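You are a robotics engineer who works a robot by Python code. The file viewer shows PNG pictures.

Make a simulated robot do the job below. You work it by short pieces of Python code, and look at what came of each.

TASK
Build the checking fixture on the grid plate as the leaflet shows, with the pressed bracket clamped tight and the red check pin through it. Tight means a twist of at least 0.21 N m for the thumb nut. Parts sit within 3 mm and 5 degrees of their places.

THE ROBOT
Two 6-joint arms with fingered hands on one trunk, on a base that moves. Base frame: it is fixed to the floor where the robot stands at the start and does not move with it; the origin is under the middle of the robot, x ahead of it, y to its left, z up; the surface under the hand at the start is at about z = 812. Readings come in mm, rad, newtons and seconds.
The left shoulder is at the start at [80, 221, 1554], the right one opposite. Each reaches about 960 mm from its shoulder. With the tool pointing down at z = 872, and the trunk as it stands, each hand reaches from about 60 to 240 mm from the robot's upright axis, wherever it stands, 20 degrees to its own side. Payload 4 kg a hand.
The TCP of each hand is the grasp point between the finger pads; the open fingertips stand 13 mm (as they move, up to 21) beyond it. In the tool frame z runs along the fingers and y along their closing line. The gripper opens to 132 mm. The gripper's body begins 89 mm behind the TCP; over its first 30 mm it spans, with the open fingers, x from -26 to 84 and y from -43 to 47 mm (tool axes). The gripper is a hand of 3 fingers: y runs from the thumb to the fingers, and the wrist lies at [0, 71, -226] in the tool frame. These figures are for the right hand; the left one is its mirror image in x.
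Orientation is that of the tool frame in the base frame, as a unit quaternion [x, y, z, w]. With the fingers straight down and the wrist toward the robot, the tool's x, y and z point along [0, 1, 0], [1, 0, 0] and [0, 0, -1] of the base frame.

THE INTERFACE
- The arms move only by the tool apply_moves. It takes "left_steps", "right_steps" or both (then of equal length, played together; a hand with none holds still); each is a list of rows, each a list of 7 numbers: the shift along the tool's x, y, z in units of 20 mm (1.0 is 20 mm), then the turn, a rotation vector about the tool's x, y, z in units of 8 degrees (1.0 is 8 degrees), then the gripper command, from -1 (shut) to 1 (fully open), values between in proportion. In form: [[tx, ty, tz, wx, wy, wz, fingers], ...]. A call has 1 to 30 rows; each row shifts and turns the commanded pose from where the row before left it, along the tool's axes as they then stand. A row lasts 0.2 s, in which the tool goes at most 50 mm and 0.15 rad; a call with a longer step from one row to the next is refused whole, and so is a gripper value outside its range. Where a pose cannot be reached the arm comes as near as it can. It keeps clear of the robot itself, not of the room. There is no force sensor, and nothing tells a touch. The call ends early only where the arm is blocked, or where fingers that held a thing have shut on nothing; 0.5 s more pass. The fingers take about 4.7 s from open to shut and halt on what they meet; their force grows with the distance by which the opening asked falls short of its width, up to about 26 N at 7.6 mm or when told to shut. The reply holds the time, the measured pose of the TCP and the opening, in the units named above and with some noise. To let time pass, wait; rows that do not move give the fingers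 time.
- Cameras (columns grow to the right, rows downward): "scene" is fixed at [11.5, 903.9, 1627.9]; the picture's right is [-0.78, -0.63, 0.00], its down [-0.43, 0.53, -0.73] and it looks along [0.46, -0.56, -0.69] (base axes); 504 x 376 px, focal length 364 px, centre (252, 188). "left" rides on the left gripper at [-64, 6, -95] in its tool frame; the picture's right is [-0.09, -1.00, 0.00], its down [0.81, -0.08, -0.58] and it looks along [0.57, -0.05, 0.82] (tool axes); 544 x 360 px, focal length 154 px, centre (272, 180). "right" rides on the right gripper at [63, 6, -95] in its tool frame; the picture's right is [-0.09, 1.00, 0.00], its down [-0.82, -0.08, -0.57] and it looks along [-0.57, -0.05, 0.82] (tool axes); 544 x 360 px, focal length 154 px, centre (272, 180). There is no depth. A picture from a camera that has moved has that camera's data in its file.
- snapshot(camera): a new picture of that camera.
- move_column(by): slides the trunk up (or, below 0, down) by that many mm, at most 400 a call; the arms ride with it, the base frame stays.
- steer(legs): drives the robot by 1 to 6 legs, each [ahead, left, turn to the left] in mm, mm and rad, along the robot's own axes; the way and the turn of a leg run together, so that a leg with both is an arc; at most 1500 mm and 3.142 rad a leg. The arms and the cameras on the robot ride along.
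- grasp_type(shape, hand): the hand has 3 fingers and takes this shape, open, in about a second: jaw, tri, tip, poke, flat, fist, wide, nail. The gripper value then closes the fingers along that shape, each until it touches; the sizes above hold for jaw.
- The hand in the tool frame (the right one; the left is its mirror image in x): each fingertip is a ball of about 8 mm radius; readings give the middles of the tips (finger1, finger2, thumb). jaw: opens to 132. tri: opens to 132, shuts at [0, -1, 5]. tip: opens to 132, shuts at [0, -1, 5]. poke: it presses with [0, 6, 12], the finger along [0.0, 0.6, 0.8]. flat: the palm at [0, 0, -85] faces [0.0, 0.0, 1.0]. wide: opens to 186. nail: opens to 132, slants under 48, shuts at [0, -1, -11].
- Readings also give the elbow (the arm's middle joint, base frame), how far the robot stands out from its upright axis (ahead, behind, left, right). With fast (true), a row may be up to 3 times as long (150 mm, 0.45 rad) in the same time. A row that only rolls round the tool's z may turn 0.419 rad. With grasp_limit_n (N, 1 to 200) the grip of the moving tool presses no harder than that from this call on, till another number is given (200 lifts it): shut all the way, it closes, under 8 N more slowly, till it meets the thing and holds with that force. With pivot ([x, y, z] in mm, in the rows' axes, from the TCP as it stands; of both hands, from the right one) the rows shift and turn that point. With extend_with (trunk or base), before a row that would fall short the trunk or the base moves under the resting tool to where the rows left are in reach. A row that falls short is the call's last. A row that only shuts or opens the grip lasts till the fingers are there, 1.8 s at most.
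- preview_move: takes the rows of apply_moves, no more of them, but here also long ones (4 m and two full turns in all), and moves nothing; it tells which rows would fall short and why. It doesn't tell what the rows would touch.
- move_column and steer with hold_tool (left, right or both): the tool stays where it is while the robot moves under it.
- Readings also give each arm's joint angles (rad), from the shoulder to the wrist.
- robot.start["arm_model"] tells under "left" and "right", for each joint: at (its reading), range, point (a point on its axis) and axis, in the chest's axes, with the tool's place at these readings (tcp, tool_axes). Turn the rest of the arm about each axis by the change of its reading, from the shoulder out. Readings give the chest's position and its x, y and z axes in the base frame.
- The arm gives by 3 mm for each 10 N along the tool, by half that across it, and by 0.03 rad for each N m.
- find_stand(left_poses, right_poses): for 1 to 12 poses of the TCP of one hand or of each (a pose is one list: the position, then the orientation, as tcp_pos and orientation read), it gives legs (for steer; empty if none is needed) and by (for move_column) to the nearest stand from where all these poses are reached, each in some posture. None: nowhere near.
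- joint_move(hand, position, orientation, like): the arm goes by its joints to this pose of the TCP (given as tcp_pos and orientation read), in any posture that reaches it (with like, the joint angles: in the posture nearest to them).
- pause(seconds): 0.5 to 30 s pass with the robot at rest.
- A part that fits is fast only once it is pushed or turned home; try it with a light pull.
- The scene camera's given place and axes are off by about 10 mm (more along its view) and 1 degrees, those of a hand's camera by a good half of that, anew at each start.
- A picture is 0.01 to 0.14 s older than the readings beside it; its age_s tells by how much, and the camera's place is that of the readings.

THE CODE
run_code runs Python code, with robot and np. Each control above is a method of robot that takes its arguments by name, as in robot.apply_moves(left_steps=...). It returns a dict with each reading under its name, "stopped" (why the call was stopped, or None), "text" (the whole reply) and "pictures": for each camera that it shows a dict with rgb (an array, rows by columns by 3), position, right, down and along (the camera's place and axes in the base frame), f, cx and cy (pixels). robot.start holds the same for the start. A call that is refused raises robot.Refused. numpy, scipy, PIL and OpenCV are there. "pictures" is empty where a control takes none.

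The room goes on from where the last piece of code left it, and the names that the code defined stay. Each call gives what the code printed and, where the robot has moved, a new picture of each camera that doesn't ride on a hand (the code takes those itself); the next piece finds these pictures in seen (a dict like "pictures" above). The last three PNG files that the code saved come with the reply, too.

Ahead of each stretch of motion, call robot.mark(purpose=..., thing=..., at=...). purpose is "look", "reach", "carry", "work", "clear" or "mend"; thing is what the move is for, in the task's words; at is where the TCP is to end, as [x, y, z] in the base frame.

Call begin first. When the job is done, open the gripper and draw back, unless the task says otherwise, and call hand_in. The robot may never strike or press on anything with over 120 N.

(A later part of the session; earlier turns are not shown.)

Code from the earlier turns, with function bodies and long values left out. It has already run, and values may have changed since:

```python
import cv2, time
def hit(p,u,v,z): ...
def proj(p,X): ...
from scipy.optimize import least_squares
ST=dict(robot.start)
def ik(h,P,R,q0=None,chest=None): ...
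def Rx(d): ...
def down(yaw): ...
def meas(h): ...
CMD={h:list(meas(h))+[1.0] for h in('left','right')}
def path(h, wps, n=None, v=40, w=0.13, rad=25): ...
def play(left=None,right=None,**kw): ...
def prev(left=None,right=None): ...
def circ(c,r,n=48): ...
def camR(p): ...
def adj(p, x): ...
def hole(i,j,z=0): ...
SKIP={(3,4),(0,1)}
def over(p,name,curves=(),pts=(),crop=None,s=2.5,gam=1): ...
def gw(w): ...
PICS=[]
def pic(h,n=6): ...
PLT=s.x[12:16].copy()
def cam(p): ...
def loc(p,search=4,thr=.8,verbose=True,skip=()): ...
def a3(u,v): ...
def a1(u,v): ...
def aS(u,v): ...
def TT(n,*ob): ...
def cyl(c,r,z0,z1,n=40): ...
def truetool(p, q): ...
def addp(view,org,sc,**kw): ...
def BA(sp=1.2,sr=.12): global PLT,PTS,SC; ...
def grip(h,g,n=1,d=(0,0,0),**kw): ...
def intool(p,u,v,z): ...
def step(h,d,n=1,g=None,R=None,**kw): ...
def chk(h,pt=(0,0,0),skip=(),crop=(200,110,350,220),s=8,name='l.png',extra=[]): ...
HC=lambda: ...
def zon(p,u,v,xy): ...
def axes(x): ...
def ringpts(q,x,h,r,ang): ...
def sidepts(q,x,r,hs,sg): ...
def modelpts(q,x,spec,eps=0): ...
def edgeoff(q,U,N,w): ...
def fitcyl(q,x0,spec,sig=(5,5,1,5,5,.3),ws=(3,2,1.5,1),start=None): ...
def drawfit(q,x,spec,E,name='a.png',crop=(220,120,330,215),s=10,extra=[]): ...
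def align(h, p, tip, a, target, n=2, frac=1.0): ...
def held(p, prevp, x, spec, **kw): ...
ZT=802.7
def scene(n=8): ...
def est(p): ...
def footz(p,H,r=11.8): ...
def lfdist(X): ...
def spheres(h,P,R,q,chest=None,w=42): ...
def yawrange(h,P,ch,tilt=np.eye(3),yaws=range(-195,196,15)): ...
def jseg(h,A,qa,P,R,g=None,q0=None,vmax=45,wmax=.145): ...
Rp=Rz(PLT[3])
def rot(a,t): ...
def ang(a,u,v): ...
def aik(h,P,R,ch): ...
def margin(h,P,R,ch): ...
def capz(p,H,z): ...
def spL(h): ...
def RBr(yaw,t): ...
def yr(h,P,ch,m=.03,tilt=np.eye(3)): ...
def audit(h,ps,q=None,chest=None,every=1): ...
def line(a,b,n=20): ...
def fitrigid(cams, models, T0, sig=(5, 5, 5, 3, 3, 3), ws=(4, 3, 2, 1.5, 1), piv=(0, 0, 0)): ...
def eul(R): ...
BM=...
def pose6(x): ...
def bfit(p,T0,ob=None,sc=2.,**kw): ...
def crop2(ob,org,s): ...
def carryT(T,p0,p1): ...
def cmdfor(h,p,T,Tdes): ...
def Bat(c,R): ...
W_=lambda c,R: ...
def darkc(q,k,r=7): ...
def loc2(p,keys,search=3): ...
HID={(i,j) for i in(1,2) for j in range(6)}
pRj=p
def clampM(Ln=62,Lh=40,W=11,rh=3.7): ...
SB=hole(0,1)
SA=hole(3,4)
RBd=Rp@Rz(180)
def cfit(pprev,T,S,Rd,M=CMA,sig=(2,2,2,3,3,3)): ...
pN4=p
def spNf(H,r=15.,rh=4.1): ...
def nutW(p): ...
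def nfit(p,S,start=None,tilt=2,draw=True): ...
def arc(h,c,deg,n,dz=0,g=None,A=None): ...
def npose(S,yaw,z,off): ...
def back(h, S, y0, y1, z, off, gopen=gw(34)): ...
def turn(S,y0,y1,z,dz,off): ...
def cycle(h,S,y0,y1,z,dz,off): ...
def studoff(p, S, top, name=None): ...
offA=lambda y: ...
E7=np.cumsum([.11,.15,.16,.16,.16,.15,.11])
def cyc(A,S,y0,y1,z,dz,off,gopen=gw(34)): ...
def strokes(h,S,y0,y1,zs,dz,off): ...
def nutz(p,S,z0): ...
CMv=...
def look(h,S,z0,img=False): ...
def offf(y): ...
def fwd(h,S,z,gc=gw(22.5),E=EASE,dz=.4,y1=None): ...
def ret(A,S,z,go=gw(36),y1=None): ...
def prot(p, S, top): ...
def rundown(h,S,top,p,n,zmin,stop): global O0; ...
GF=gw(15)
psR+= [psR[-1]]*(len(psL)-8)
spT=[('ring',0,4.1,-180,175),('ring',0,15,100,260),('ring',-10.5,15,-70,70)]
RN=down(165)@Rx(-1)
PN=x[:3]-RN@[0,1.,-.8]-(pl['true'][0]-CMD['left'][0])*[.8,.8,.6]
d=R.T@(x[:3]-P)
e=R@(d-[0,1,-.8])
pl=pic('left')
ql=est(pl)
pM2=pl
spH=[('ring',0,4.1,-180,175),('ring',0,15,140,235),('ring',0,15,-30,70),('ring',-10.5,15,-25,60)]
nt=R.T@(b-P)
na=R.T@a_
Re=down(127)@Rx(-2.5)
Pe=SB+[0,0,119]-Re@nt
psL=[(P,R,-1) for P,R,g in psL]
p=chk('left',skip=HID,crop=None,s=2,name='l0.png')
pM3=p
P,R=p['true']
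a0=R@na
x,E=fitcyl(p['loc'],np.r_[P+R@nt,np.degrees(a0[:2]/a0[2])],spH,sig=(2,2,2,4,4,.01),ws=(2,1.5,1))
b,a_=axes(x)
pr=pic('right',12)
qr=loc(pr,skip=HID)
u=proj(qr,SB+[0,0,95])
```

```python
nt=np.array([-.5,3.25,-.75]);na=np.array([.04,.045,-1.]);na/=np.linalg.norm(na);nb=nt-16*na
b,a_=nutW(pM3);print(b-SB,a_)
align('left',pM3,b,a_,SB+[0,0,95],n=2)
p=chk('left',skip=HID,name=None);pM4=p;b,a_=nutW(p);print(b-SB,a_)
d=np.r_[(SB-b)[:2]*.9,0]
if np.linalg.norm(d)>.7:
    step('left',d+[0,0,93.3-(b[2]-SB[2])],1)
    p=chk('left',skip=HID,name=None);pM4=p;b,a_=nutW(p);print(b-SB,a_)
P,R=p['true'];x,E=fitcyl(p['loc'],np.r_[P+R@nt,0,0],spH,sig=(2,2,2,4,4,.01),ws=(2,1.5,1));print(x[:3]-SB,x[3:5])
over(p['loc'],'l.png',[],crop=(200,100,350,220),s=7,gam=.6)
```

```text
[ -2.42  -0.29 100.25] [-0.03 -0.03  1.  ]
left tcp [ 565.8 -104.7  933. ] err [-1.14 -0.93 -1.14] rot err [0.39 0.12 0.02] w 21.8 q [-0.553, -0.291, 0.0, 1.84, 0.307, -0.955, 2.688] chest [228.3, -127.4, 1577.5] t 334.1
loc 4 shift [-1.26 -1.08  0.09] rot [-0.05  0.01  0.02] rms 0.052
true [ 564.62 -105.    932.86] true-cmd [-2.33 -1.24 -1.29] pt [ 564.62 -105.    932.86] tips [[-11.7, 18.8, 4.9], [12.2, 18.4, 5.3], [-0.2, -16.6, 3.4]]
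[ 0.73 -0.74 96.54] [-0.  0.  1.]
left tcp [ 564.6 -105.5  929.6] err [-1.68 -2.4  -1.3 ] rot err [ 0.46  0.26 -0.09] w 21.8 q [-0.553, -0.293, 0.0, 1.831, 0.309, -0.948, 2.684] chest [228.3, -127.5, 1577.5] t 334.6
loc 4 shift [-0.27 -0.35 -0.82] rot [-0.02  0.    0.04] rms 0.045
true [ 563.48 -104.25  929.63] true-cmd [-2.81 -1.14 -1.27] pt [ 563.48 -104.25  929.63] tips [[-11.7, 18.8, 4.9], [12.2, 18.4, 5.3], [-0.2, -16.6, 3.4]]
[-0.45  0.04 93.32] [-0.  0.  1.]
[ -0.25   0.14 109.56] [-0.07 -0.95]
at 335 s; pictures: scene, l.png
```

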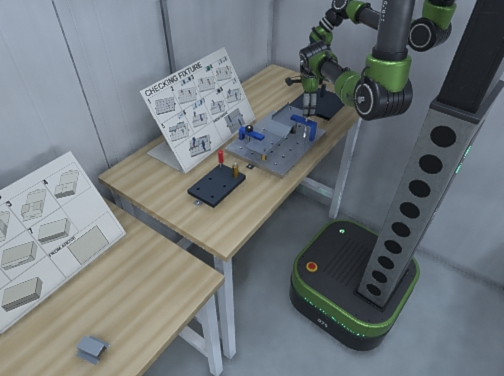

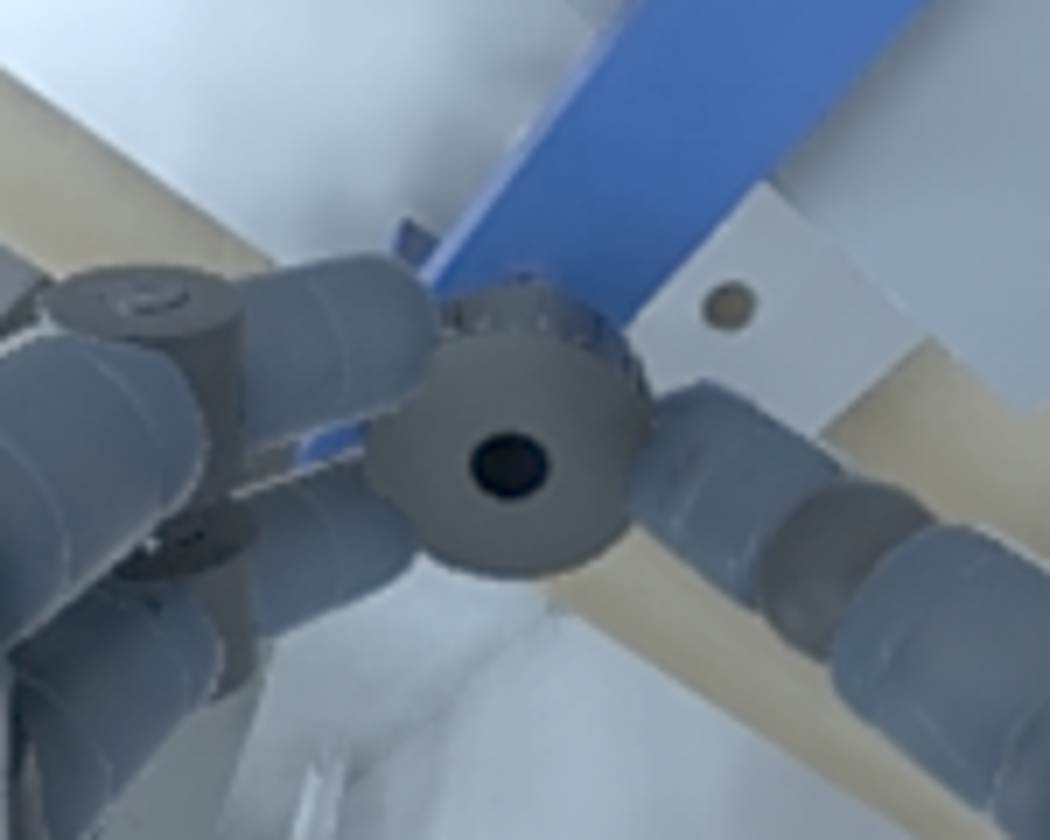

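```python
P,R,g=CMD['left'];d=np.array([.3,0,0]);play(left=[(P+d+[0,0,-z],R,g) for z in (1.5,4,6.5)])
p=chk('left',skip=HID,name=None);pM5=p;b,a_=nutW(p);print(b-SB,a_)
P,R=p['true'];x,E=fitcyl(p['loc'],np.r_[P+R@nt,0,0],spH[1:],sig=(2,2,2,2,2,.01),ws=(2,1.5,1));print(x[:3]-SB,x[3:5])
if b[2]-SB[2]<88.3:
    P,R,g=CMD['left'];d=np.r_[(SB-b)[:2]*.7,0];dz=b[2]-SB[2]-75.5
    play(left=[(P+d+[0,0,-dz*f],R,g) for f in (.35,.65,.85,1)])
    p=chk('left',skip=HID,name=None);pM6=p;b,a_=nutW(p);print(b-SB,a_);p['zb']=nutz(p,SB,82);print(prot(p,SB,91))
over(p['loc'],'l.png',[],crop=(200,100,350,220),s=7,gam=.6)
```

```text
left tcp [ 565.2 -105.   922.3] err [-1.38 -1.9  -2.1 ] rot err [ 0.46  0.26 -0.09] w 21.8 q [-0.555, -0.29, 0.0, 1.805, 0.312, -0.927, 2.677] chest [228.3, -127.5, 1577.5] t 335.7
loc 4 shift [-1.43 -0.56  0.24] rot [-0.03 -0.05  0.05] rms 0.067
true [ 563.76 -104.36  921.81] true-cmd [-2.83 -1.26 -2.59] pt [ 563.76 -104.36  921.81] tips [[-11.7, 18.8, 4.9], [12.2, 18.4, 5.3], [-0.2, -16.6, 3.4]]
[-0.15 -0.1  85.5 ] [-0.  0.  1.]
[  0.13   0.14 101.86] [ 0.16 -0.55]
left tcp [ 565.9 -104.7  913. ] err [-0.79 -1.67 -1.4 ] rot err [ 0.46  0.26 -0.09] w 22.0 q [-0.553, -0.283, 0.0, 1.772, 0.321, -0.902, 2.665] chest [225.9, -128.2, 1577.9] t 336.8
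loc 4 shift [-1.08  0.17 -0.65] rot [-0.02 -0.02  0.01] rms 0.025
true [ 563.95 -104.4   912.68] true-cmd [-2.74 -1.38 -1.72] pt [ 563.95 -104.4   912.68] tips [[-12.2, 19.3, 4.0], [12.2, 18.4, 5.3], [-0.2, -16.6, 3.4]]
[ 0.03 -0.16 76.37] [-0.  0.  1.]
nut base [-0.11 -0.09 80.59]
-2.162367338673903
at 337 s; pictures: scene, l.png
```

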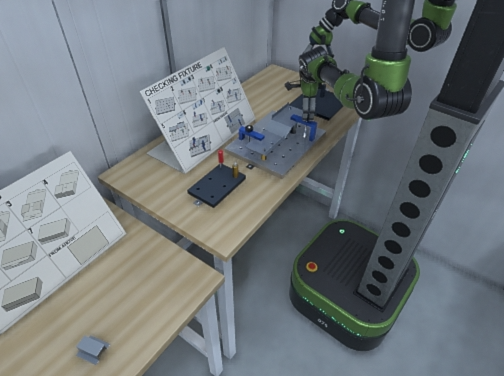

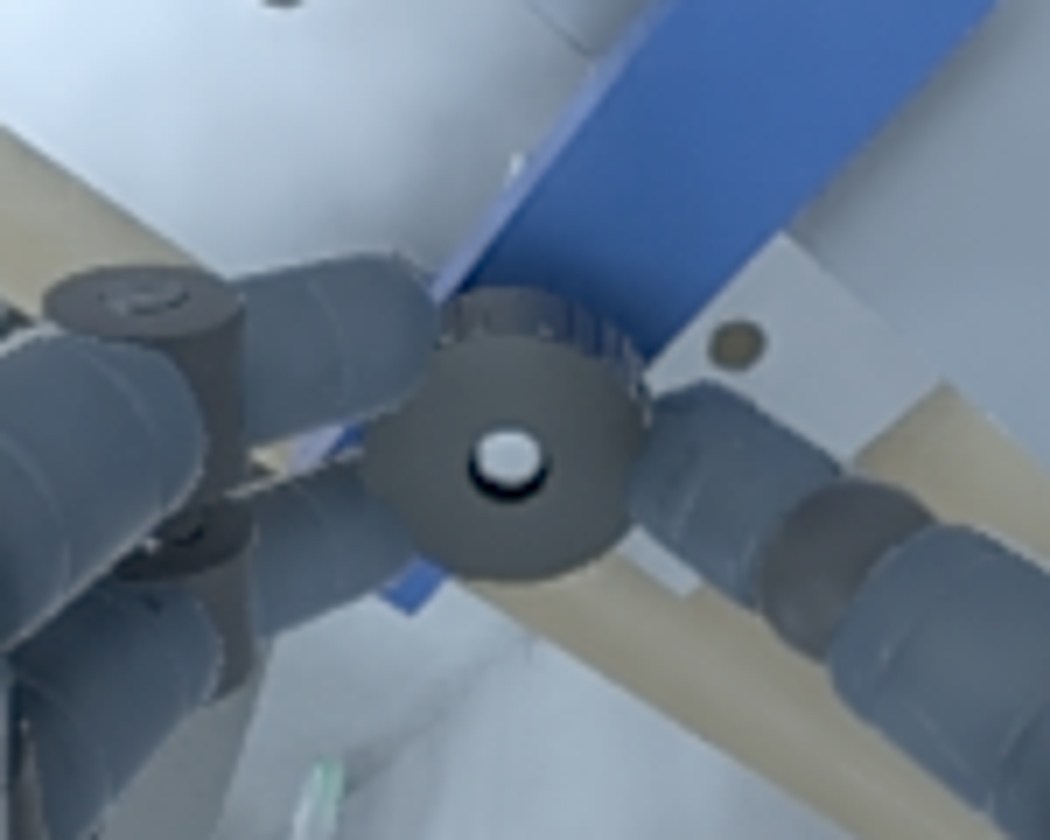

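```python
P,R,g=CMD['left'];c=P+R@nb
ps=arc('left',c,-96,12,dz=-.6,A=(P+[0,0,-1.],R,g));audit('left',ps,every=3)
q=ST['left_joint angles']
for P_,R_,_ in ps: q,e=ik('left',P_,R_,q)
if q[5]>-1.97:
    robot.mark(purpose='work',thing='second thumb nut',at=[float(v) for v in SB+[0,0,88]])
    play(left=ps);print(ST['left_fingertips'])
    p=look('left',SB,80.3,True);pM7=p;print(prot(p,SB,91),nutW(p)[0]-SB)
    over(p['loc'],'l0.png',HC(),s=2,gam=.7)
```

```text
0 [ 566. -103.  913.] tilt 3 [-0.5  -0.27  1.76  0.45 -0.97  2.44] e 0.0 leaf 224 zmin 899 ymin -165
3 [ 565. -103.  913.] tilt 3 [-0.45 -0.21  1.71  0.62 -1.22  1.99] e 0.0 leaf 219 zmin 898 ymin -173
6 [ 564. -103.  913.] tilt 3 [-0.44 -0.15  1.65  0.67 -1.48  1.64] e 0.0 leaf 225 zmin 898 ymin -171
9 [ 563. -102.  913.] tilt 3 [-0.46 -0.08  1.59  0.63 -1.72  1.32] e 0.0 leaf 226 zmin 898 ymin -172
11 [ 562. -101.  913.] tilt 3 [-0.48 -0.05  1.55  0.56 -1.87  1.11] e 0.0 leaf 223 zmin 898 ymin -184
left tcp [ 562.3 -103.1  913.3] err [-0.03 -1.66  0.5 ] rot err [0.03 0.15 0.08] w 23.0 q [-0.499, -0.054, 0.0, 1.557, 0.565, -1.857, 1.127] chest [226.3, -128.4, 1577.8] t 339.6
[[-12.1, 18.8, 4.0], [12.5, 17.5, 5.2], [0.3, -18.3, 2.0]]
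no holes
  holes 0 true-cmd [-1.6 -1.5  1.3] grip centre [-0.9 -1.1 92.9] yaw err 0.02 nut base [-0.05 -0.47 81.56]
-1.6218405740376056 [ 1.2  -0.38 77.72]
at 340 s; pictures: scene, l.png, l0.png
```

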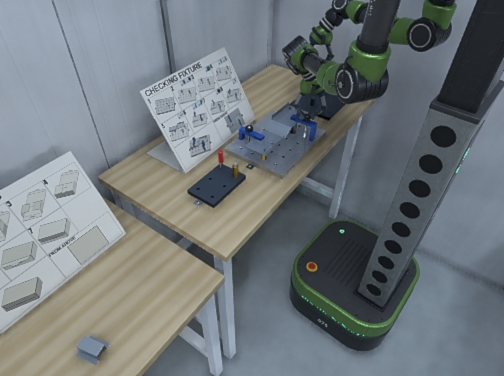

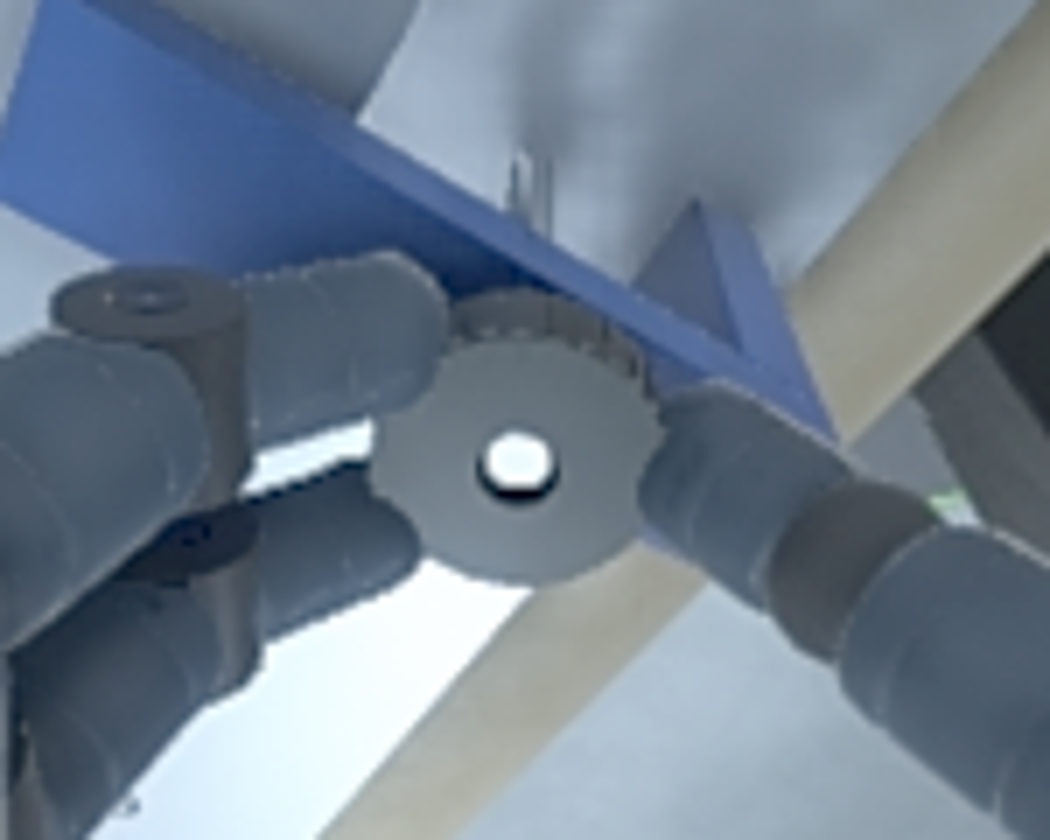

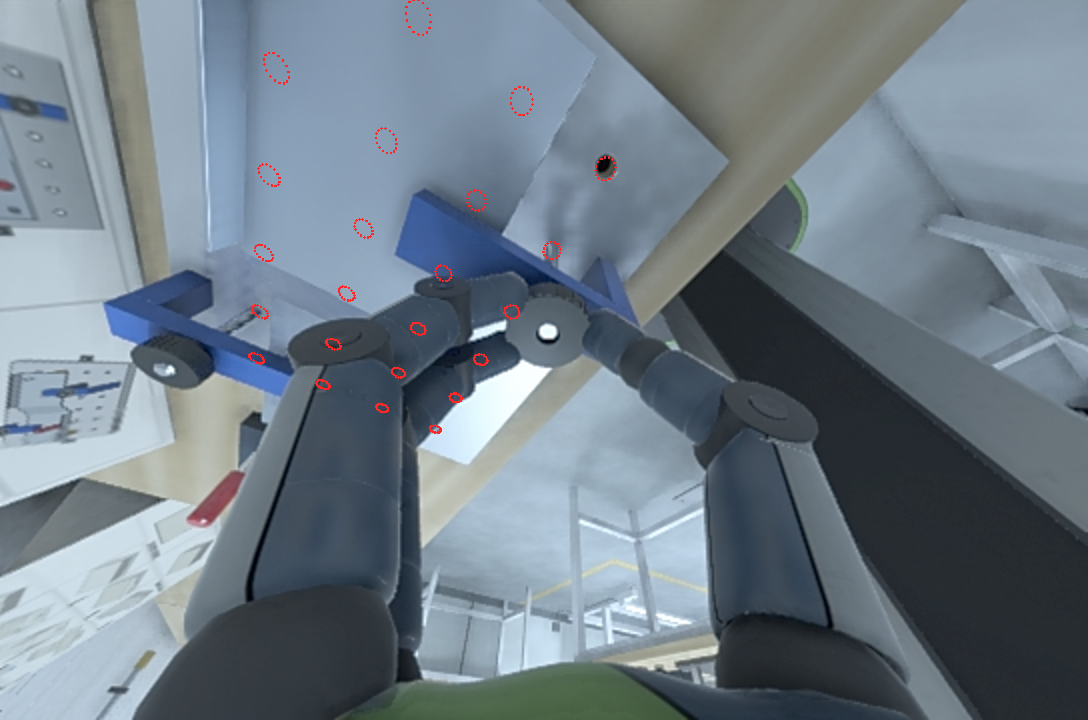

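```python
O0=np.array([-2.7,-1.2,-2.]);DO=np.array([.3,-.3,.3]);Y0,Y1=132,26
print(ik('left',*npose(SB,Y1,92,offf),ST['left_joint angles']),ik('left',*npose(SB,Y0,92,offf),pM6['q']))
P,R,g=CMD['left'];go=gw(36)
ps=[(P,R,go),(*npose(SB,38,92,offf),go)]+[(*npose(SB,38+(Y0-38)*f,92,offf),go) for f in E7]
play(left=ps);p=look('left',SB,80.2);print(prot(p,SB,91))
EASE=E7
def fwd(h,S,z,gc=gw(22.),dz=.6):
    P,R,g=CMD[h];return [(P,R,gc)]+[(*npose(S,Y0+(Y1-Y0)*f,z-dz*f,offf),gc) for f in EASE]
p=rundown('left',SB,91,p,3,87,70)
```

```text
(array([-0.45, -0.04,  0.  ,  1.54,  0.57, -1.92,  0.99]), np.float64(1.7934033220514363e-13)) (array([-0.57, -0.32,  0.  ,  1.8 ,  0.24, -0.81,  2.78]), np.float64(1.031658733437124e-11))
left tcp [ 566.  -104.4  913.1] err [ 0.27 -3.53 -2.08] rot err [ 0.3  -0.13 -0.16] w 37.1 q [-0.593, -0.323, 0.0, 1.794, 0.209, -0.798, 2.806] chest [227.4, -128.8, 1578.2] t 342.8
  holes 2 true-cmd [-1.2 -2.1 -2.5] grip centre [ 1.5 -0.9 91.5] yaw err -0.08 nut base [ 0.06 -0.5  80.37]
-1.8516368124877545
  holes 2 true-cmd [-1.5 -1.8 -2.4] grip centre [ 0.4  0.  91.6] yaw err -0.13 nut base [-0.13 -0.33 79.61]
  prot -1.51 t 348.0
  holes 2 true-cmd [-1.2 -2.4 -1. ] grip centre [ 0.4 -0.7 92.3] yaw err -0.09 nut base [ 0.   -0.88 79.93]
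  prot -1.31 t 353.0
  holes 2 true-cmd [-1.8 -2.  -1.5] grip centre [-0.5  0.2 91.3] yaw err 0.1 nut base [ 0.05 -0.2  79.69]
  prot -0.99 t 358.3
at 358 s; pictures: scene, l.png
```

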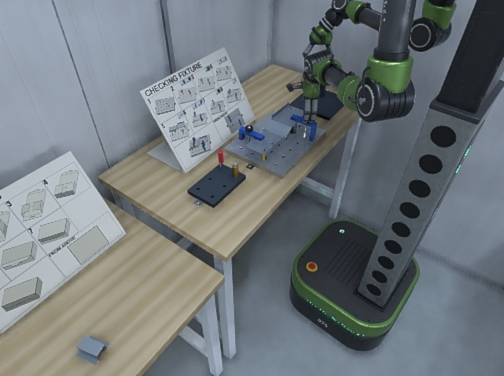

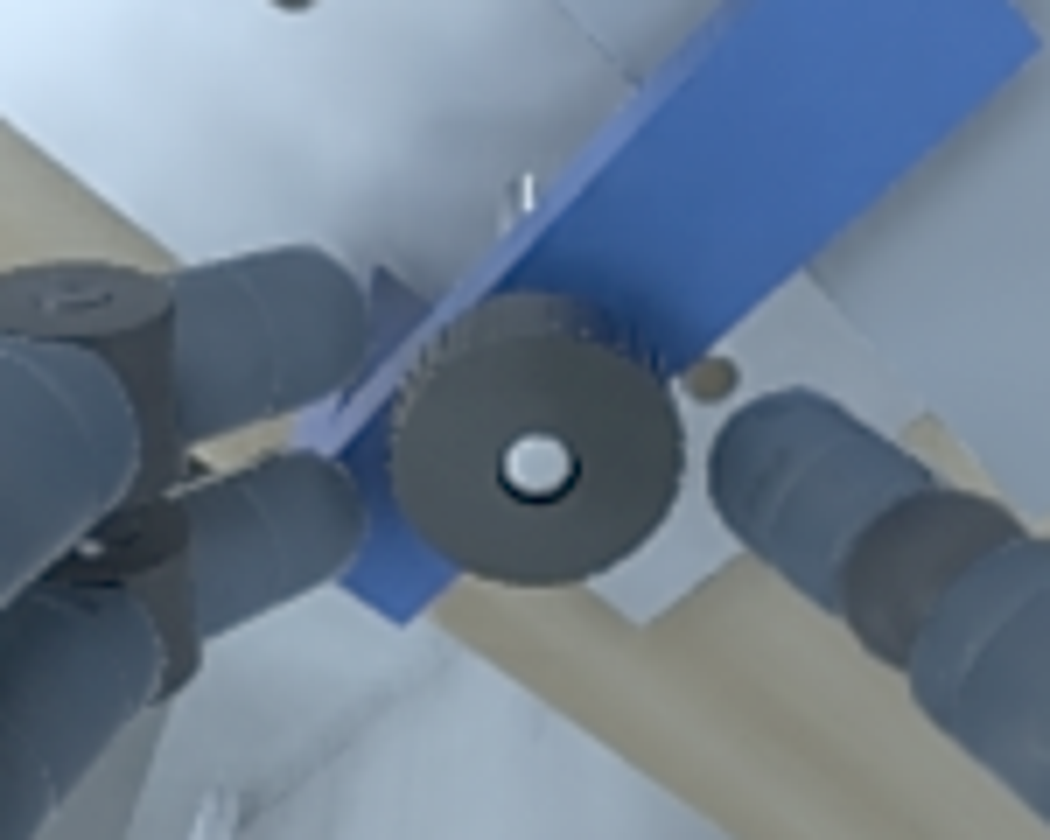

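```python
EF=np.cumsum([.12,.16,.16,.16,.16,.14,.07,.03])
def fwd(h,S,z,gc=gw(20.5),dz=.6):
    P,R,g=CMD[h];return [(P,R,gc)]+[(*npose(S,Y0+(Y1-Y0)*f,z-dz*f,offf),gc) for f in EF]
Y1=23
p=rundown('left',SB,91,p,5,87,70)
```

```text
holes 2 true-cmd [-1.6 -1.7 -0.5] grip centre [-0.   0.4 92. ] yaw err -0.19 nut base [-0.05 -0.73 79.47]
  prot -0.66 t 363.5
  holes 2 true-cmd [-1.7 -1.6 -0.1] grip centre [-0.1  0.2 91.6] yaw err -0.05 nut base [ 0.02 -0.39 78.89]
  prot -0.28 t 368.7
  holes 2 true-cmd [-1.7 -1.9  0.5] grip centre [ 0.  -0.2 91.1] yaw err -0.14 nut base [ 0.01 -0.17 78.58]
  prot 0.11 t 373.8
  holes 2 true-cmd [-2.7 -1.8 -0.1] grip centre [-1.   0.  89.7] yaw err -0.33 nut base [-0.1  -0.49 78.02]
  prot 0.1 t 379.0
  holes 2 true-cmd [-2.4 -1.8 -0.6] grip centre [-0.1  0.  88.7] yaw err -0.31 nut base [-0.5  -0.38 76.74]
  prot 0.43 t 384.2
at 384 s; pictures: scene, l.png
```

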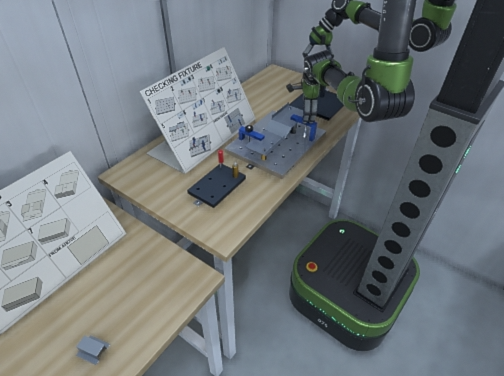

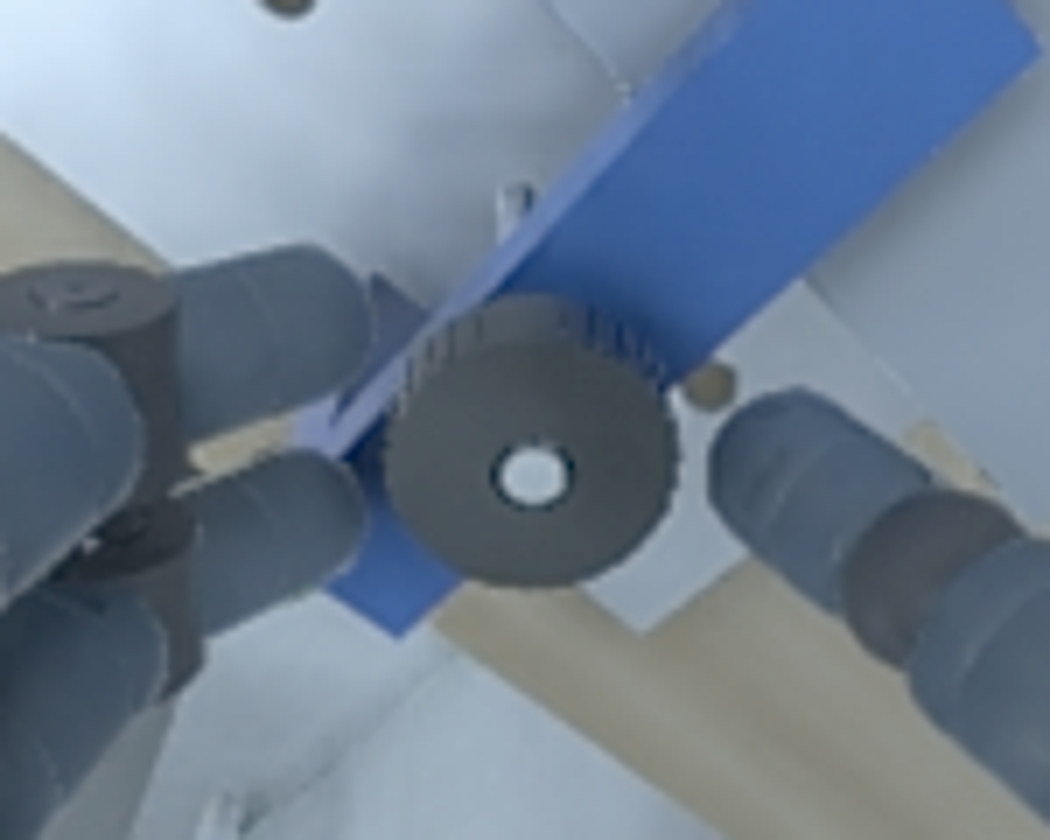

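```python
p['zb']=77.6
for k in range(4):
    p=rundown('left',SB,91,p,1,88,70)
    if p.get('prot',9)>1.95: break
```

```text
holes 2 true-cmd [-2.8 -2.1  0.6] grip centre [-0.4 -0.3 89.8] yaw err -0.1 nut base [-0.14 -0.66 77.16]
  prot 0.77 t 389.4
  holes 2 true-cmd [-2.8 -1.3  1.3] grip centre [-0.2  0.6 89.5] yaw err -0.03 nut base [-0.05 -0.66 76.95]
  prot 1.09 t 394.5
  holes 2 true-cmd [-2.3 -2.  -0. ] grip centre [ 0.4 -0.5 87.4] yaw err 0.0 nut base [-0.16 -0.54 75.78]
  prot 1.51 t 399.9
  holes 2 true-cmd [-2.7 -1.8  1.2] grip centre [-0.2  0.1 88.9] yaw err -0.1 nut base [-0.1  -0.54 75.78]
  prot 2.06 t 404.8
at 405 s; pictures: scene, l.png
```

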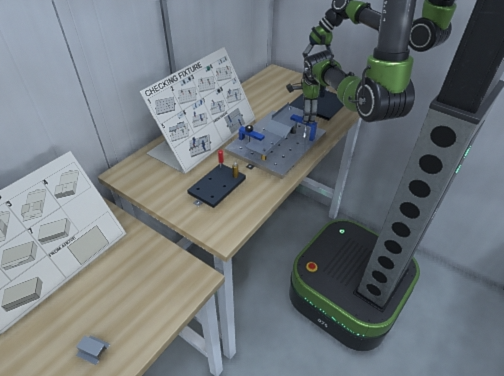

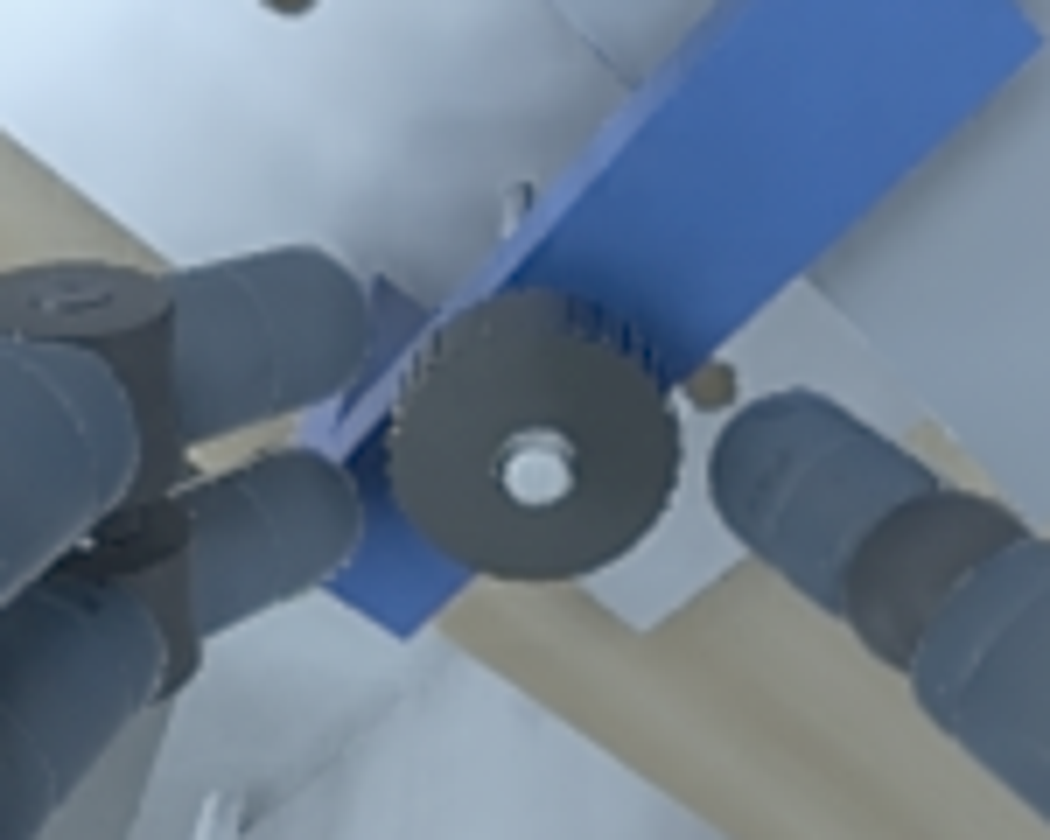

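```python
def tighten(h,S,top,p,z):
    global O0
    O0=O0+.6*((p['true'][0]-CMD[h][0])-O0)
    P,R=npose(S,Y0,z,offf);e0=eul(meas(h)[1]@CMD[h][1].T)[2]
    play(**{h:[(P,R,gw(32)),(P,R,GF)]+[(*npose(S,Y0-f,z-.2,offf),GF) for f in (7,15,23,31,39,47,54)]});print(ST[h+'_fingertips']);pb=look(h,S,z-12);print(prot(pb,S,top))
    lag=eul(meas(h)[1]@CMD[h][1].T)[2]-e0;print('lag',lag);y=Y0-54
    if np.linalg.norm(pb['cen'][:2])<3:
        play(**{h:[(*npose(S,Y0-f,z-.3,offf),GF) for f in (61,69,77,85,93,100,106)]});print(ST[h+'_fingertips']);pb=look(h,S,z-12);print(prot(pb,S,top));y=Y0-106
        lag=eul(meas(h)[1]@CMD[h][1].T)[2]-e0;print('lag',lag)
    qb=list(ST[h+'_joint angles']);Rb=meas(h)[1]
    grip(h,gw(38));pc=look(h,S,z-12,True)
    d2=eul(meas(h)[1]@Rb.T);d3=eul(camR(cam(pc))@camR(cam(pb)).T)
    print('spring back',d2,d3,'torque',-np.radians([d2[2],d3[2]])/.03,(np.array(ST[h+'_joint angles'])-qb)*1000,'prot',prot(pc,S,top))
    return pc,y
pc,yend=tighten('left',SB,91,p,87.7)
```

```text
left tcp [ 562.3 -101.8  908.2] err [-2.41 -1.47  0.55] rot err [ 0.48  0.18 -0.17] w 24.9 q [-0.433, -0.206, 0.0, 1.688, 0.689, -1.36, 1.691] chest [228.7, -130.4, 1578.6] t 407.9
[[-11.6, 17.2, 4.2], [12.0, 15.7, 3.9], [0.7, -19.3, 3.0]]
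  holes 4 true-cmd [-3.7 -0.9  0.4] grip centre [-1.3  1.  86.9] yaw err -0.25 nut base [-0.36  0.04 75.8 ]
2.0274284693543905
lag -0.010425530413845557
left tcp [ 563.2 -102.2  908.6] err [-0.75 -2.5   1.19] rot err [ 0.29 -0.18  0.24] w 24.9 q [-0.471, -0.052, 0.0, 1.539, 0.569, -1.888, 1.007] chest [229.1, -130.2, 1578.6] t 409.7
[[-11.6, 17.2, 4.2], [12.0, 15.7, 3.9], [-0.3, -20.2, 2.4]]
  holes 3 true-cmd [-2.9 -0.2  0.4] grip centre [-0.6  1.9 86.6] yaw err 0.2 nut base [-0.8   0.29 75.13]
2.032758355904548
lag 0.40795627960071507
left tcp [ 562.8 -101.4  909.3] err [-1.15 -1.7   1.89] rot err [ 0.29 -0.18  0.15] w 38.5 q [-0.469, -0.052, 0.0, 1.541, 0.569, -1.894, 1.005] chest [229.0, -130.1, 1578.6] t 410.9
  holes 3 true-cmd [-2.8  0.   1.8] grip centre [-0.5  2.1 88. ] yaw err 0.01 nut base [-0.55  0.35 75.84]
spring back [ 0.   0.  -0.1] [-0.12  0.16 -0.03] torque [0.06 0.02] [ 2.  0.  0.  2.  0. -6. -2.] prot 1.887546356209441
at 411 s; pictures: scene, l.png
```

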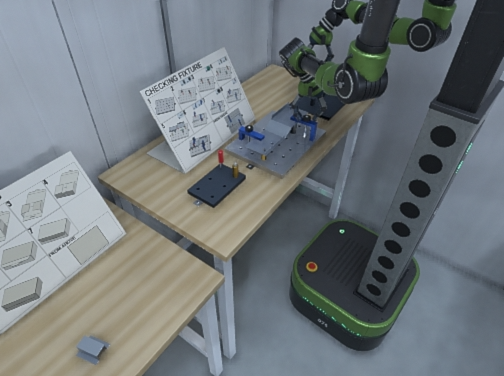

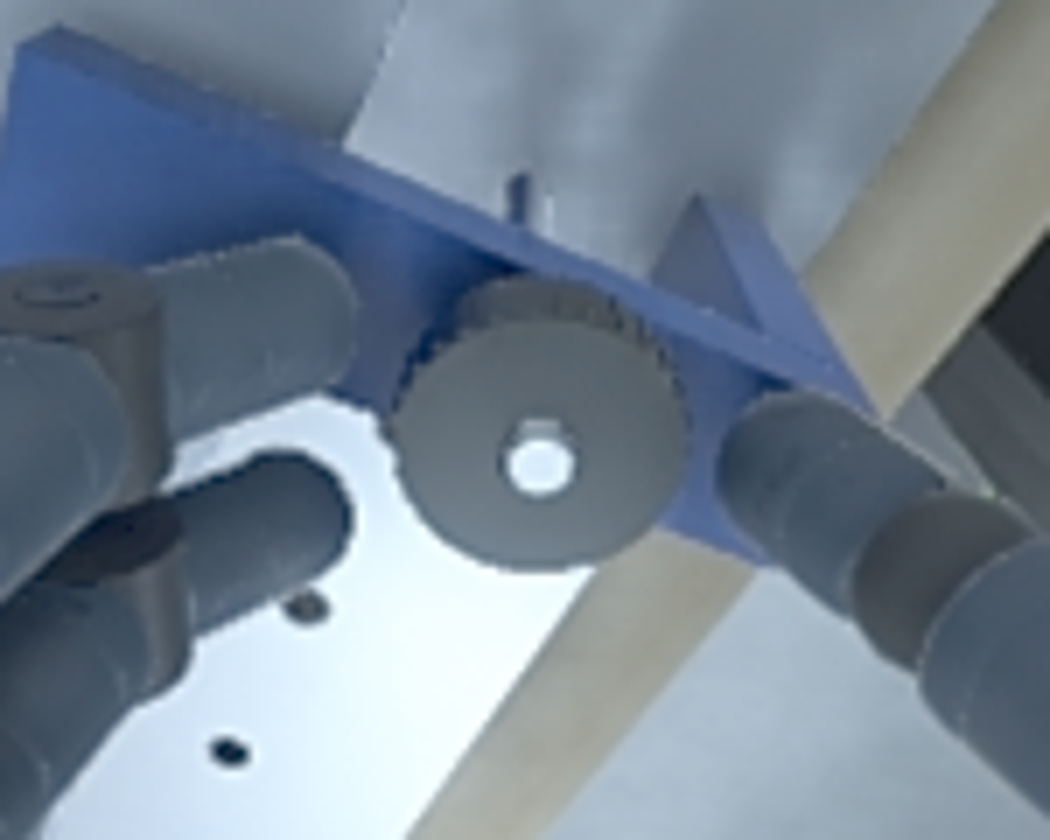

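```python
DO=np.array([-.2,1.7,.6])
play(left=ret(CMD['left'],SB,87.4,go=gw(38),y1=yend));p=look('left',SB,75.6);print(prot(p,SB,91))
pc,yend=tighten('left',SB,91,p,87.3)
```

```text
left tcp [ 563.8 -102.4  908.2] err [-1.85 -2.14  0.5 ] rot err [0.11 0.04 0.05] w 38.2 q [-0.595, -0.323, 0.0, 1.784, 0.209, -0.791, 2.808] chest [228.5, -129.9, 1578.6] t 412.9
  holes 2 true-cmd [-3.1 -2.   0.9] grip centre [-0.5 -0.2 87.5] yaw err -0.07 nut base [-0.07 -0.59 75.43]
2.0836552346623876
left tcp [ 560.8 -103.2  907.7] err [-4.44 -2.03  0.63] rot err [0.4  0.53 0.41] w 25.5 q [-0.436, -0.206, 0.0, 1.686, 0.691, -1.356, 1.702] chest [227.4, -128.5, 1577.7] t 415.8
[[-11.5, 19.2, 4.1], [11.5, 16.0, 3.4], [0.1, -19.6, 2.1]]
  holes 4 true-cmd [-6.4 -1.   0.8] grip centre [-3.4  0.1 86.7] yaw err 0.21 nut base [-0.11  0.16 76.01]
2.2262169898715456
lag 0.35743836827230396
left tcp [ 563.8 -103.   909.5] err [-1.44 -1.83  2.43] rot err [ 0.39  0.42 -0.17] w 38.6 q [-0.435, -0.202, 0.0, 1.686, 0.691, -1.361, 1.696] chest [228.0, -128.2, 1579.0] t 417.1
  holes 3 true-cmd [-4.1 -1.   1.5] grip centre [-1.1  0.1 87.4] yaw err -0.17 nut base [-0.21  0.01 75.53]
spring back [-0.01 -0.11 -0.58] [ 0.05  0.01 -0.33] torque [0.34 0.19] [ 1.  4.  0.  0.  0. -5. -6.] prot 2.1401805308192934
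at 417 s; pictures: scene, l.png
```

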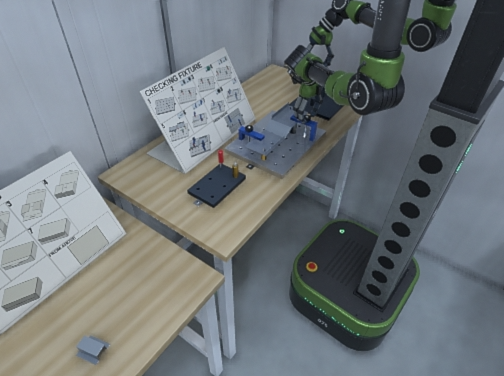

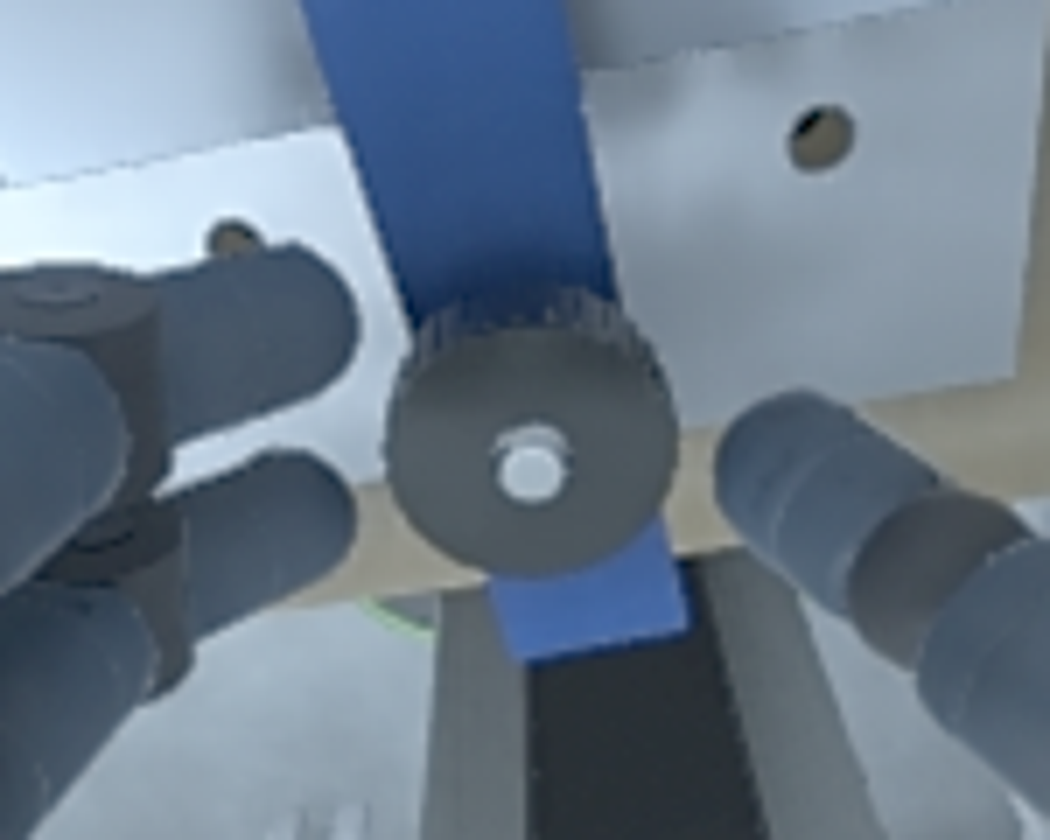

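```python
print([(x['id'],x['hand'],x['tips'][2][1]) for x in PICS[-3:]])
pairs={'B1':(PICS[-2],PICS[-1])}
O0=O0+[-1.,0,.4]
P,R=npose(SB,yend,87.3,offf);print(P-CMD['left'][0])
play(left=[(P,R,gw(32)),(P,R,-1),(P,R,-1)]+[(*npose(SB,yend-f,87.2,offf),-1) for f in (5,11,17,23,29,35,41,46,50)]);print(ST['left_fingertips']);pb=look('left',SB,75.5);print(prot(pb,SB,91))
qb=list(ST['left_joint angles']);Rb=meas('left')[1]
grip('left',gw(40));pc=look('left',SB,75.5,True);pairs['B2']=(pb,pc)
d2=eul(meas('left')[1]@Rb.T);d3=eul(camR(cam(pc))@camR(cam(pb)).T)
print('spring back',d2,d3,'torque',-np.radians([d2[2],d3[2]])/.03,(np.array(ST['left_joint angles'])-qb)*1000,'prot',prot(pc,SB,91))
over(pc['loc'],'l0.png',HC(),s=2,gam=.7)
```

```text
[(168, 'left', np.float64(-28.1)), (169, 'left', np.float64(-19.6)), (170, 'left', np.float64(-27.6))]
[ 1.   0.  -0.2]
left tcp [ 561.4 -101.6  907.5] err [-4.32 -0.1   1.  ] rot err [0.65 0.41 0.25] w 21.3 q [-0.468, -0.051, 0.0, 1.532, 0.581, -1.88, 1.04] chest [226.4, -126.9, 1577.5] t 420.9
[[-11.5, 17.5, 4.4], [12.3, 15.3, 5.4], [0.2, -19.6, 2.9]]
no holes
  holes 0 true-cmd [-5.2  1.7  2.2] grip centre [-1.1  2.  87.5] yaw err 0.31 nut base [ 0.01 -0.08 75.89]
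2.626980634442134
left tcp [ 563.8 -103.6  907.7] err [-1.92 -2.1   1.2 ] rot err [ 0.31  0.08 -0.1 ] w 39.2 q [-0.469, -0.047, 0.0, 1.531, 0.583, -1.878, 1.031] chest [228.1, -128.2, 1578.0] t 422.2
  holes 3 true-cmd [-3.8 -1.1  1.2] grip centre [ 0.3 -0.8 86.5] yaw err -0.3 nut base [-0.7   0.09 75.13]
spring back [-0.34 -0.33 -0.35] [-0.44 -0.33 -0.56] torque [0.21 0.32] [-1.  4.  0. -1.  2.  2. -9.] prot 2.447676705106346
at 422 s; pictures: scene, l.png, l0.png
```

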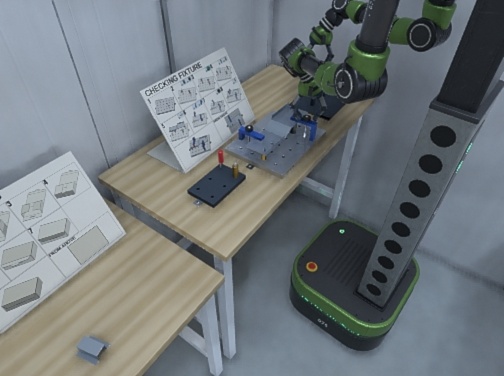

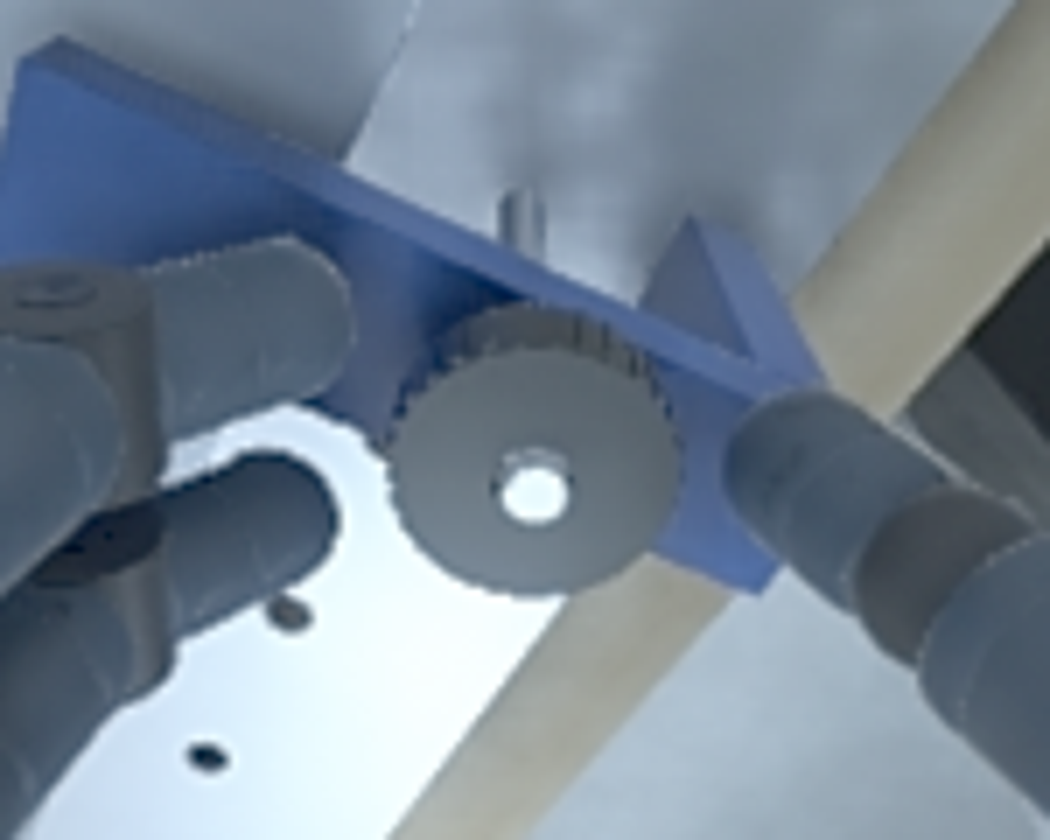

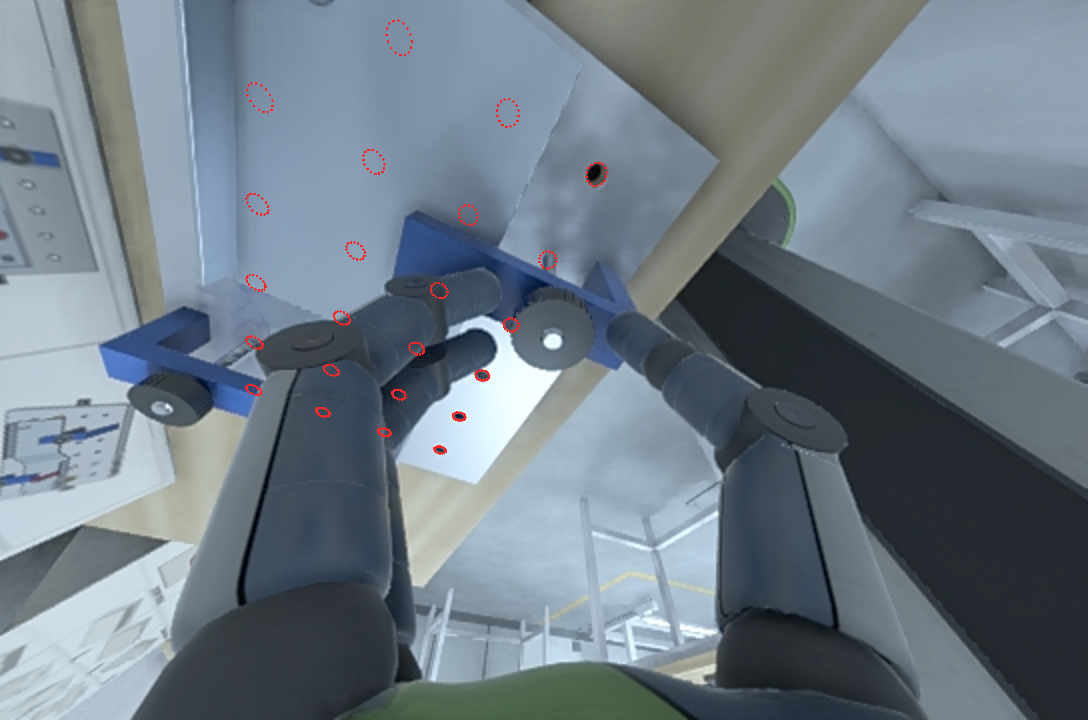

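```python
pBlast=pc
print([(x['id'],x['hand'][0],round(x['tips'][2][1]),round(x['q'][6],2)) for x in PICS[138:]])
def relrot(p1,p2,draw=None):
    # relative camera motion from tracked corners; depths are free, with a prior from the fixture's planes
    q1=p1['loc'];g=[cv2.resize(cv2.cvtColor(np.clip(p['rgb'],0,255).astype(np.uint8),cv2.COLOR_RGB2GRAY),None,fx=2,fy=2,interpolation=cv2.INTER_CUBIC) for p in (p1,p2)]
    return g
Tb=(hole(1,5,36),Rp);TcB=(SB+[0,0,71.5],RBd);TcA=(SA+[0,0,46.5],Rp)
WM=[Tb[0]+c@Tb[1].T for c in BM[3:]]+[TcB[0]+c@TcB[1].T for c in CMv]+[TcA[0]+c@TcA[1].T for c in CMv]
cs=[hit(pRj['loc'],716/2,23/2,PLT[2]),hit(pRj['loc'],392/2,243/2,PLT[2]),hit(pN4['loc'],598/2,25/2,PLT[2]),hit(pN4['loc'],178/2,222/2,PLT[2])];print([Rp.T@(c-PLT[:3]) for c in cs])
WM+=[line(cs[i],cs[(i+1)%4],80) for i in range(4)]+[circ(hole(i,j),4.6,12) for i in(0,3) for j in range(6) if (i,j) not in SKIP]
def rel(p1,p2,name=None):
    q1=p2['loc'];M=np.vstack(WM);D=np.vstack([np.gradient(c,axis=0) for c in WM]);ok=(M-q1['position'])@q1['along']>20;M=M[ok];D=D[ok]
    U=proj(q1,M);ok=(U[:,0]>6)&(U[:,1]>6)&(U[:,0]<538)&(U[:,1]<354)&~((U[:,1]>128)&(U[:,0]>115)&(U[:,0]<435))&~((U[:,1]>190)&(U[:,0]>80)&(U[:,0]<435));M=M[ok];D=D[ok];U=U[ok]
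    Tn=proj(q1,M+.05*D)-U;Tn/=np.linalg.norm(Tn,axis=1)[:,None];N=Tn[:,::-1]*[1,-1]
    d2,g2=edgeoff(q1,U,N,2.5);qa=p1['loc'];x=np.zeros(6)
    for w in (3,2,1.5):
        Ua=proj(adj(qa,x),M)+d2[:,None]*N;d1,g1=edgeoff(qa,Ua,N,w);E=Ua+(d1-d2)[:,None]*N;W=np.clip(np.minimum(g1,g2)/12,0,1)*(np.abs(d2)<2.2)
        s=least_squares(lambda x:np.r_[W*((proj(adj(qa,x),M)-E)*N).sum(1)/.15,x[:3]/2,x[3:]/.15],x,loss='cauchy');x=s.x
    C=np.linalg.inv(s.jac.T@s.jac);qa=adj(qa,x)
    if name: over(qa,name,[],E[W>.3],s=2)
    dP=truetool(p2,q1)[0]-truetool(p1,qa)[0]
    print(p1['id'],p2['id'],'spring back',eul(camR(q1)@camR(qa).T),'sd',np.sqrt(np.diag(C))[3:],'shift',dP,'dq',(np.array(p2['q'])-p1['q'])*1000)
for i in range(139,len(PICS)-1):
    a_,b_=PICS[i],PICS[i+1]
    if a_['hand']==b_['hand']=='left' and np.allclose(a_['cmd'][0],b_['cmd'][0]): rel(a_,b_,'a.png')
rel(PICS[133],PICS[134])
```

```text
[(138, 'l', -27, 2.74), (139, 'l', -18, 2.74), (140, 'l', -18, 1.78), (141, 'l', -27, 1.77), (142, 'l', -32, 1.6), (143, 'l', -29, 1.47), (144, 'l', -17, 1.62), (145, 'l', -17, 2.75), (146, 'r', -30, 2.1), (147, 'l', -17, 2.69), (148, 'l', -17, 2.68), (149, 'l', -17, 2.68), (150, 'l', -17, 2.67), (151, 'l', -18, 1.13), (152, 'l', -27, 2.81), (153, 'l', -27, 2.81), (154, 'l', -27, 2.81), (155, 'l', -27, 2.81), (156, 'l', -27, 2.81), (157, 'l', -27, 2.81), (158, 'l', -27, 2.81), (159, 'l', -27, 2.8), (160, 'l', -27, 2.8), (161, 'l', -27, 2.81), (162, 'l', -27, 2.8), (163, 'l', -27, 2.8), (164, 'l', -26, 2.8), (165, 'l', -19, 1.69), (166, 'l', -20, 1.01), (167, 'l', -28, 1.0), (168, 'l', -28, 2.81), (169, 'l', -20, 1.7), (170, 'l', -28, 1.7), (171, 'l', -20, 1.04), (172, 'l', -29, 1.03)]
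[array([-124.6 , -158.61,    0.  ]), array([ 123.8 , -159.14,    0.  ]), array([123.8, 159.5,   0. ]), array([-122.55,  159.14,    0.  ])]
140 141 spring back [ 0.06 -0.08 -0.58] sd [0.08 0.04 0.04] shift [1.79 1.75 0.5 ] dq [  2.   3.   0.  -2.   0.  -6. -11.]
166 167 spring back [-0.06  0.03 -0.18] sd [0.03 0.02 0.02] shift [-0.11  0.    0.75] dq [ 2.  0.  0.  2.  0. -6. -2.]
169 170 spring back [-0.08 -0.1  -0.42] sd [0.05 0.02 0.03] shift [2.21 0.03 1.03] dq [ 1.  4.  0.  0.  0. -5. -6.]
171 172 spring back [-0.41 -0.28 -0.41] sd [0.03 0.02 0.03] shift [ 2.19 -3.14  0.25] dq [-1.  4.  0. -1.  2.  2. -9.]
133 134 spring back [ 0.19 -0.05 -0.17] sd [0.06 0.05 0.03] shift [ 0.39 -0.53  0.45] dq [-1.  2.  0. -2.  0. -1.  0.]
at 422 s; pictures: a.png
```

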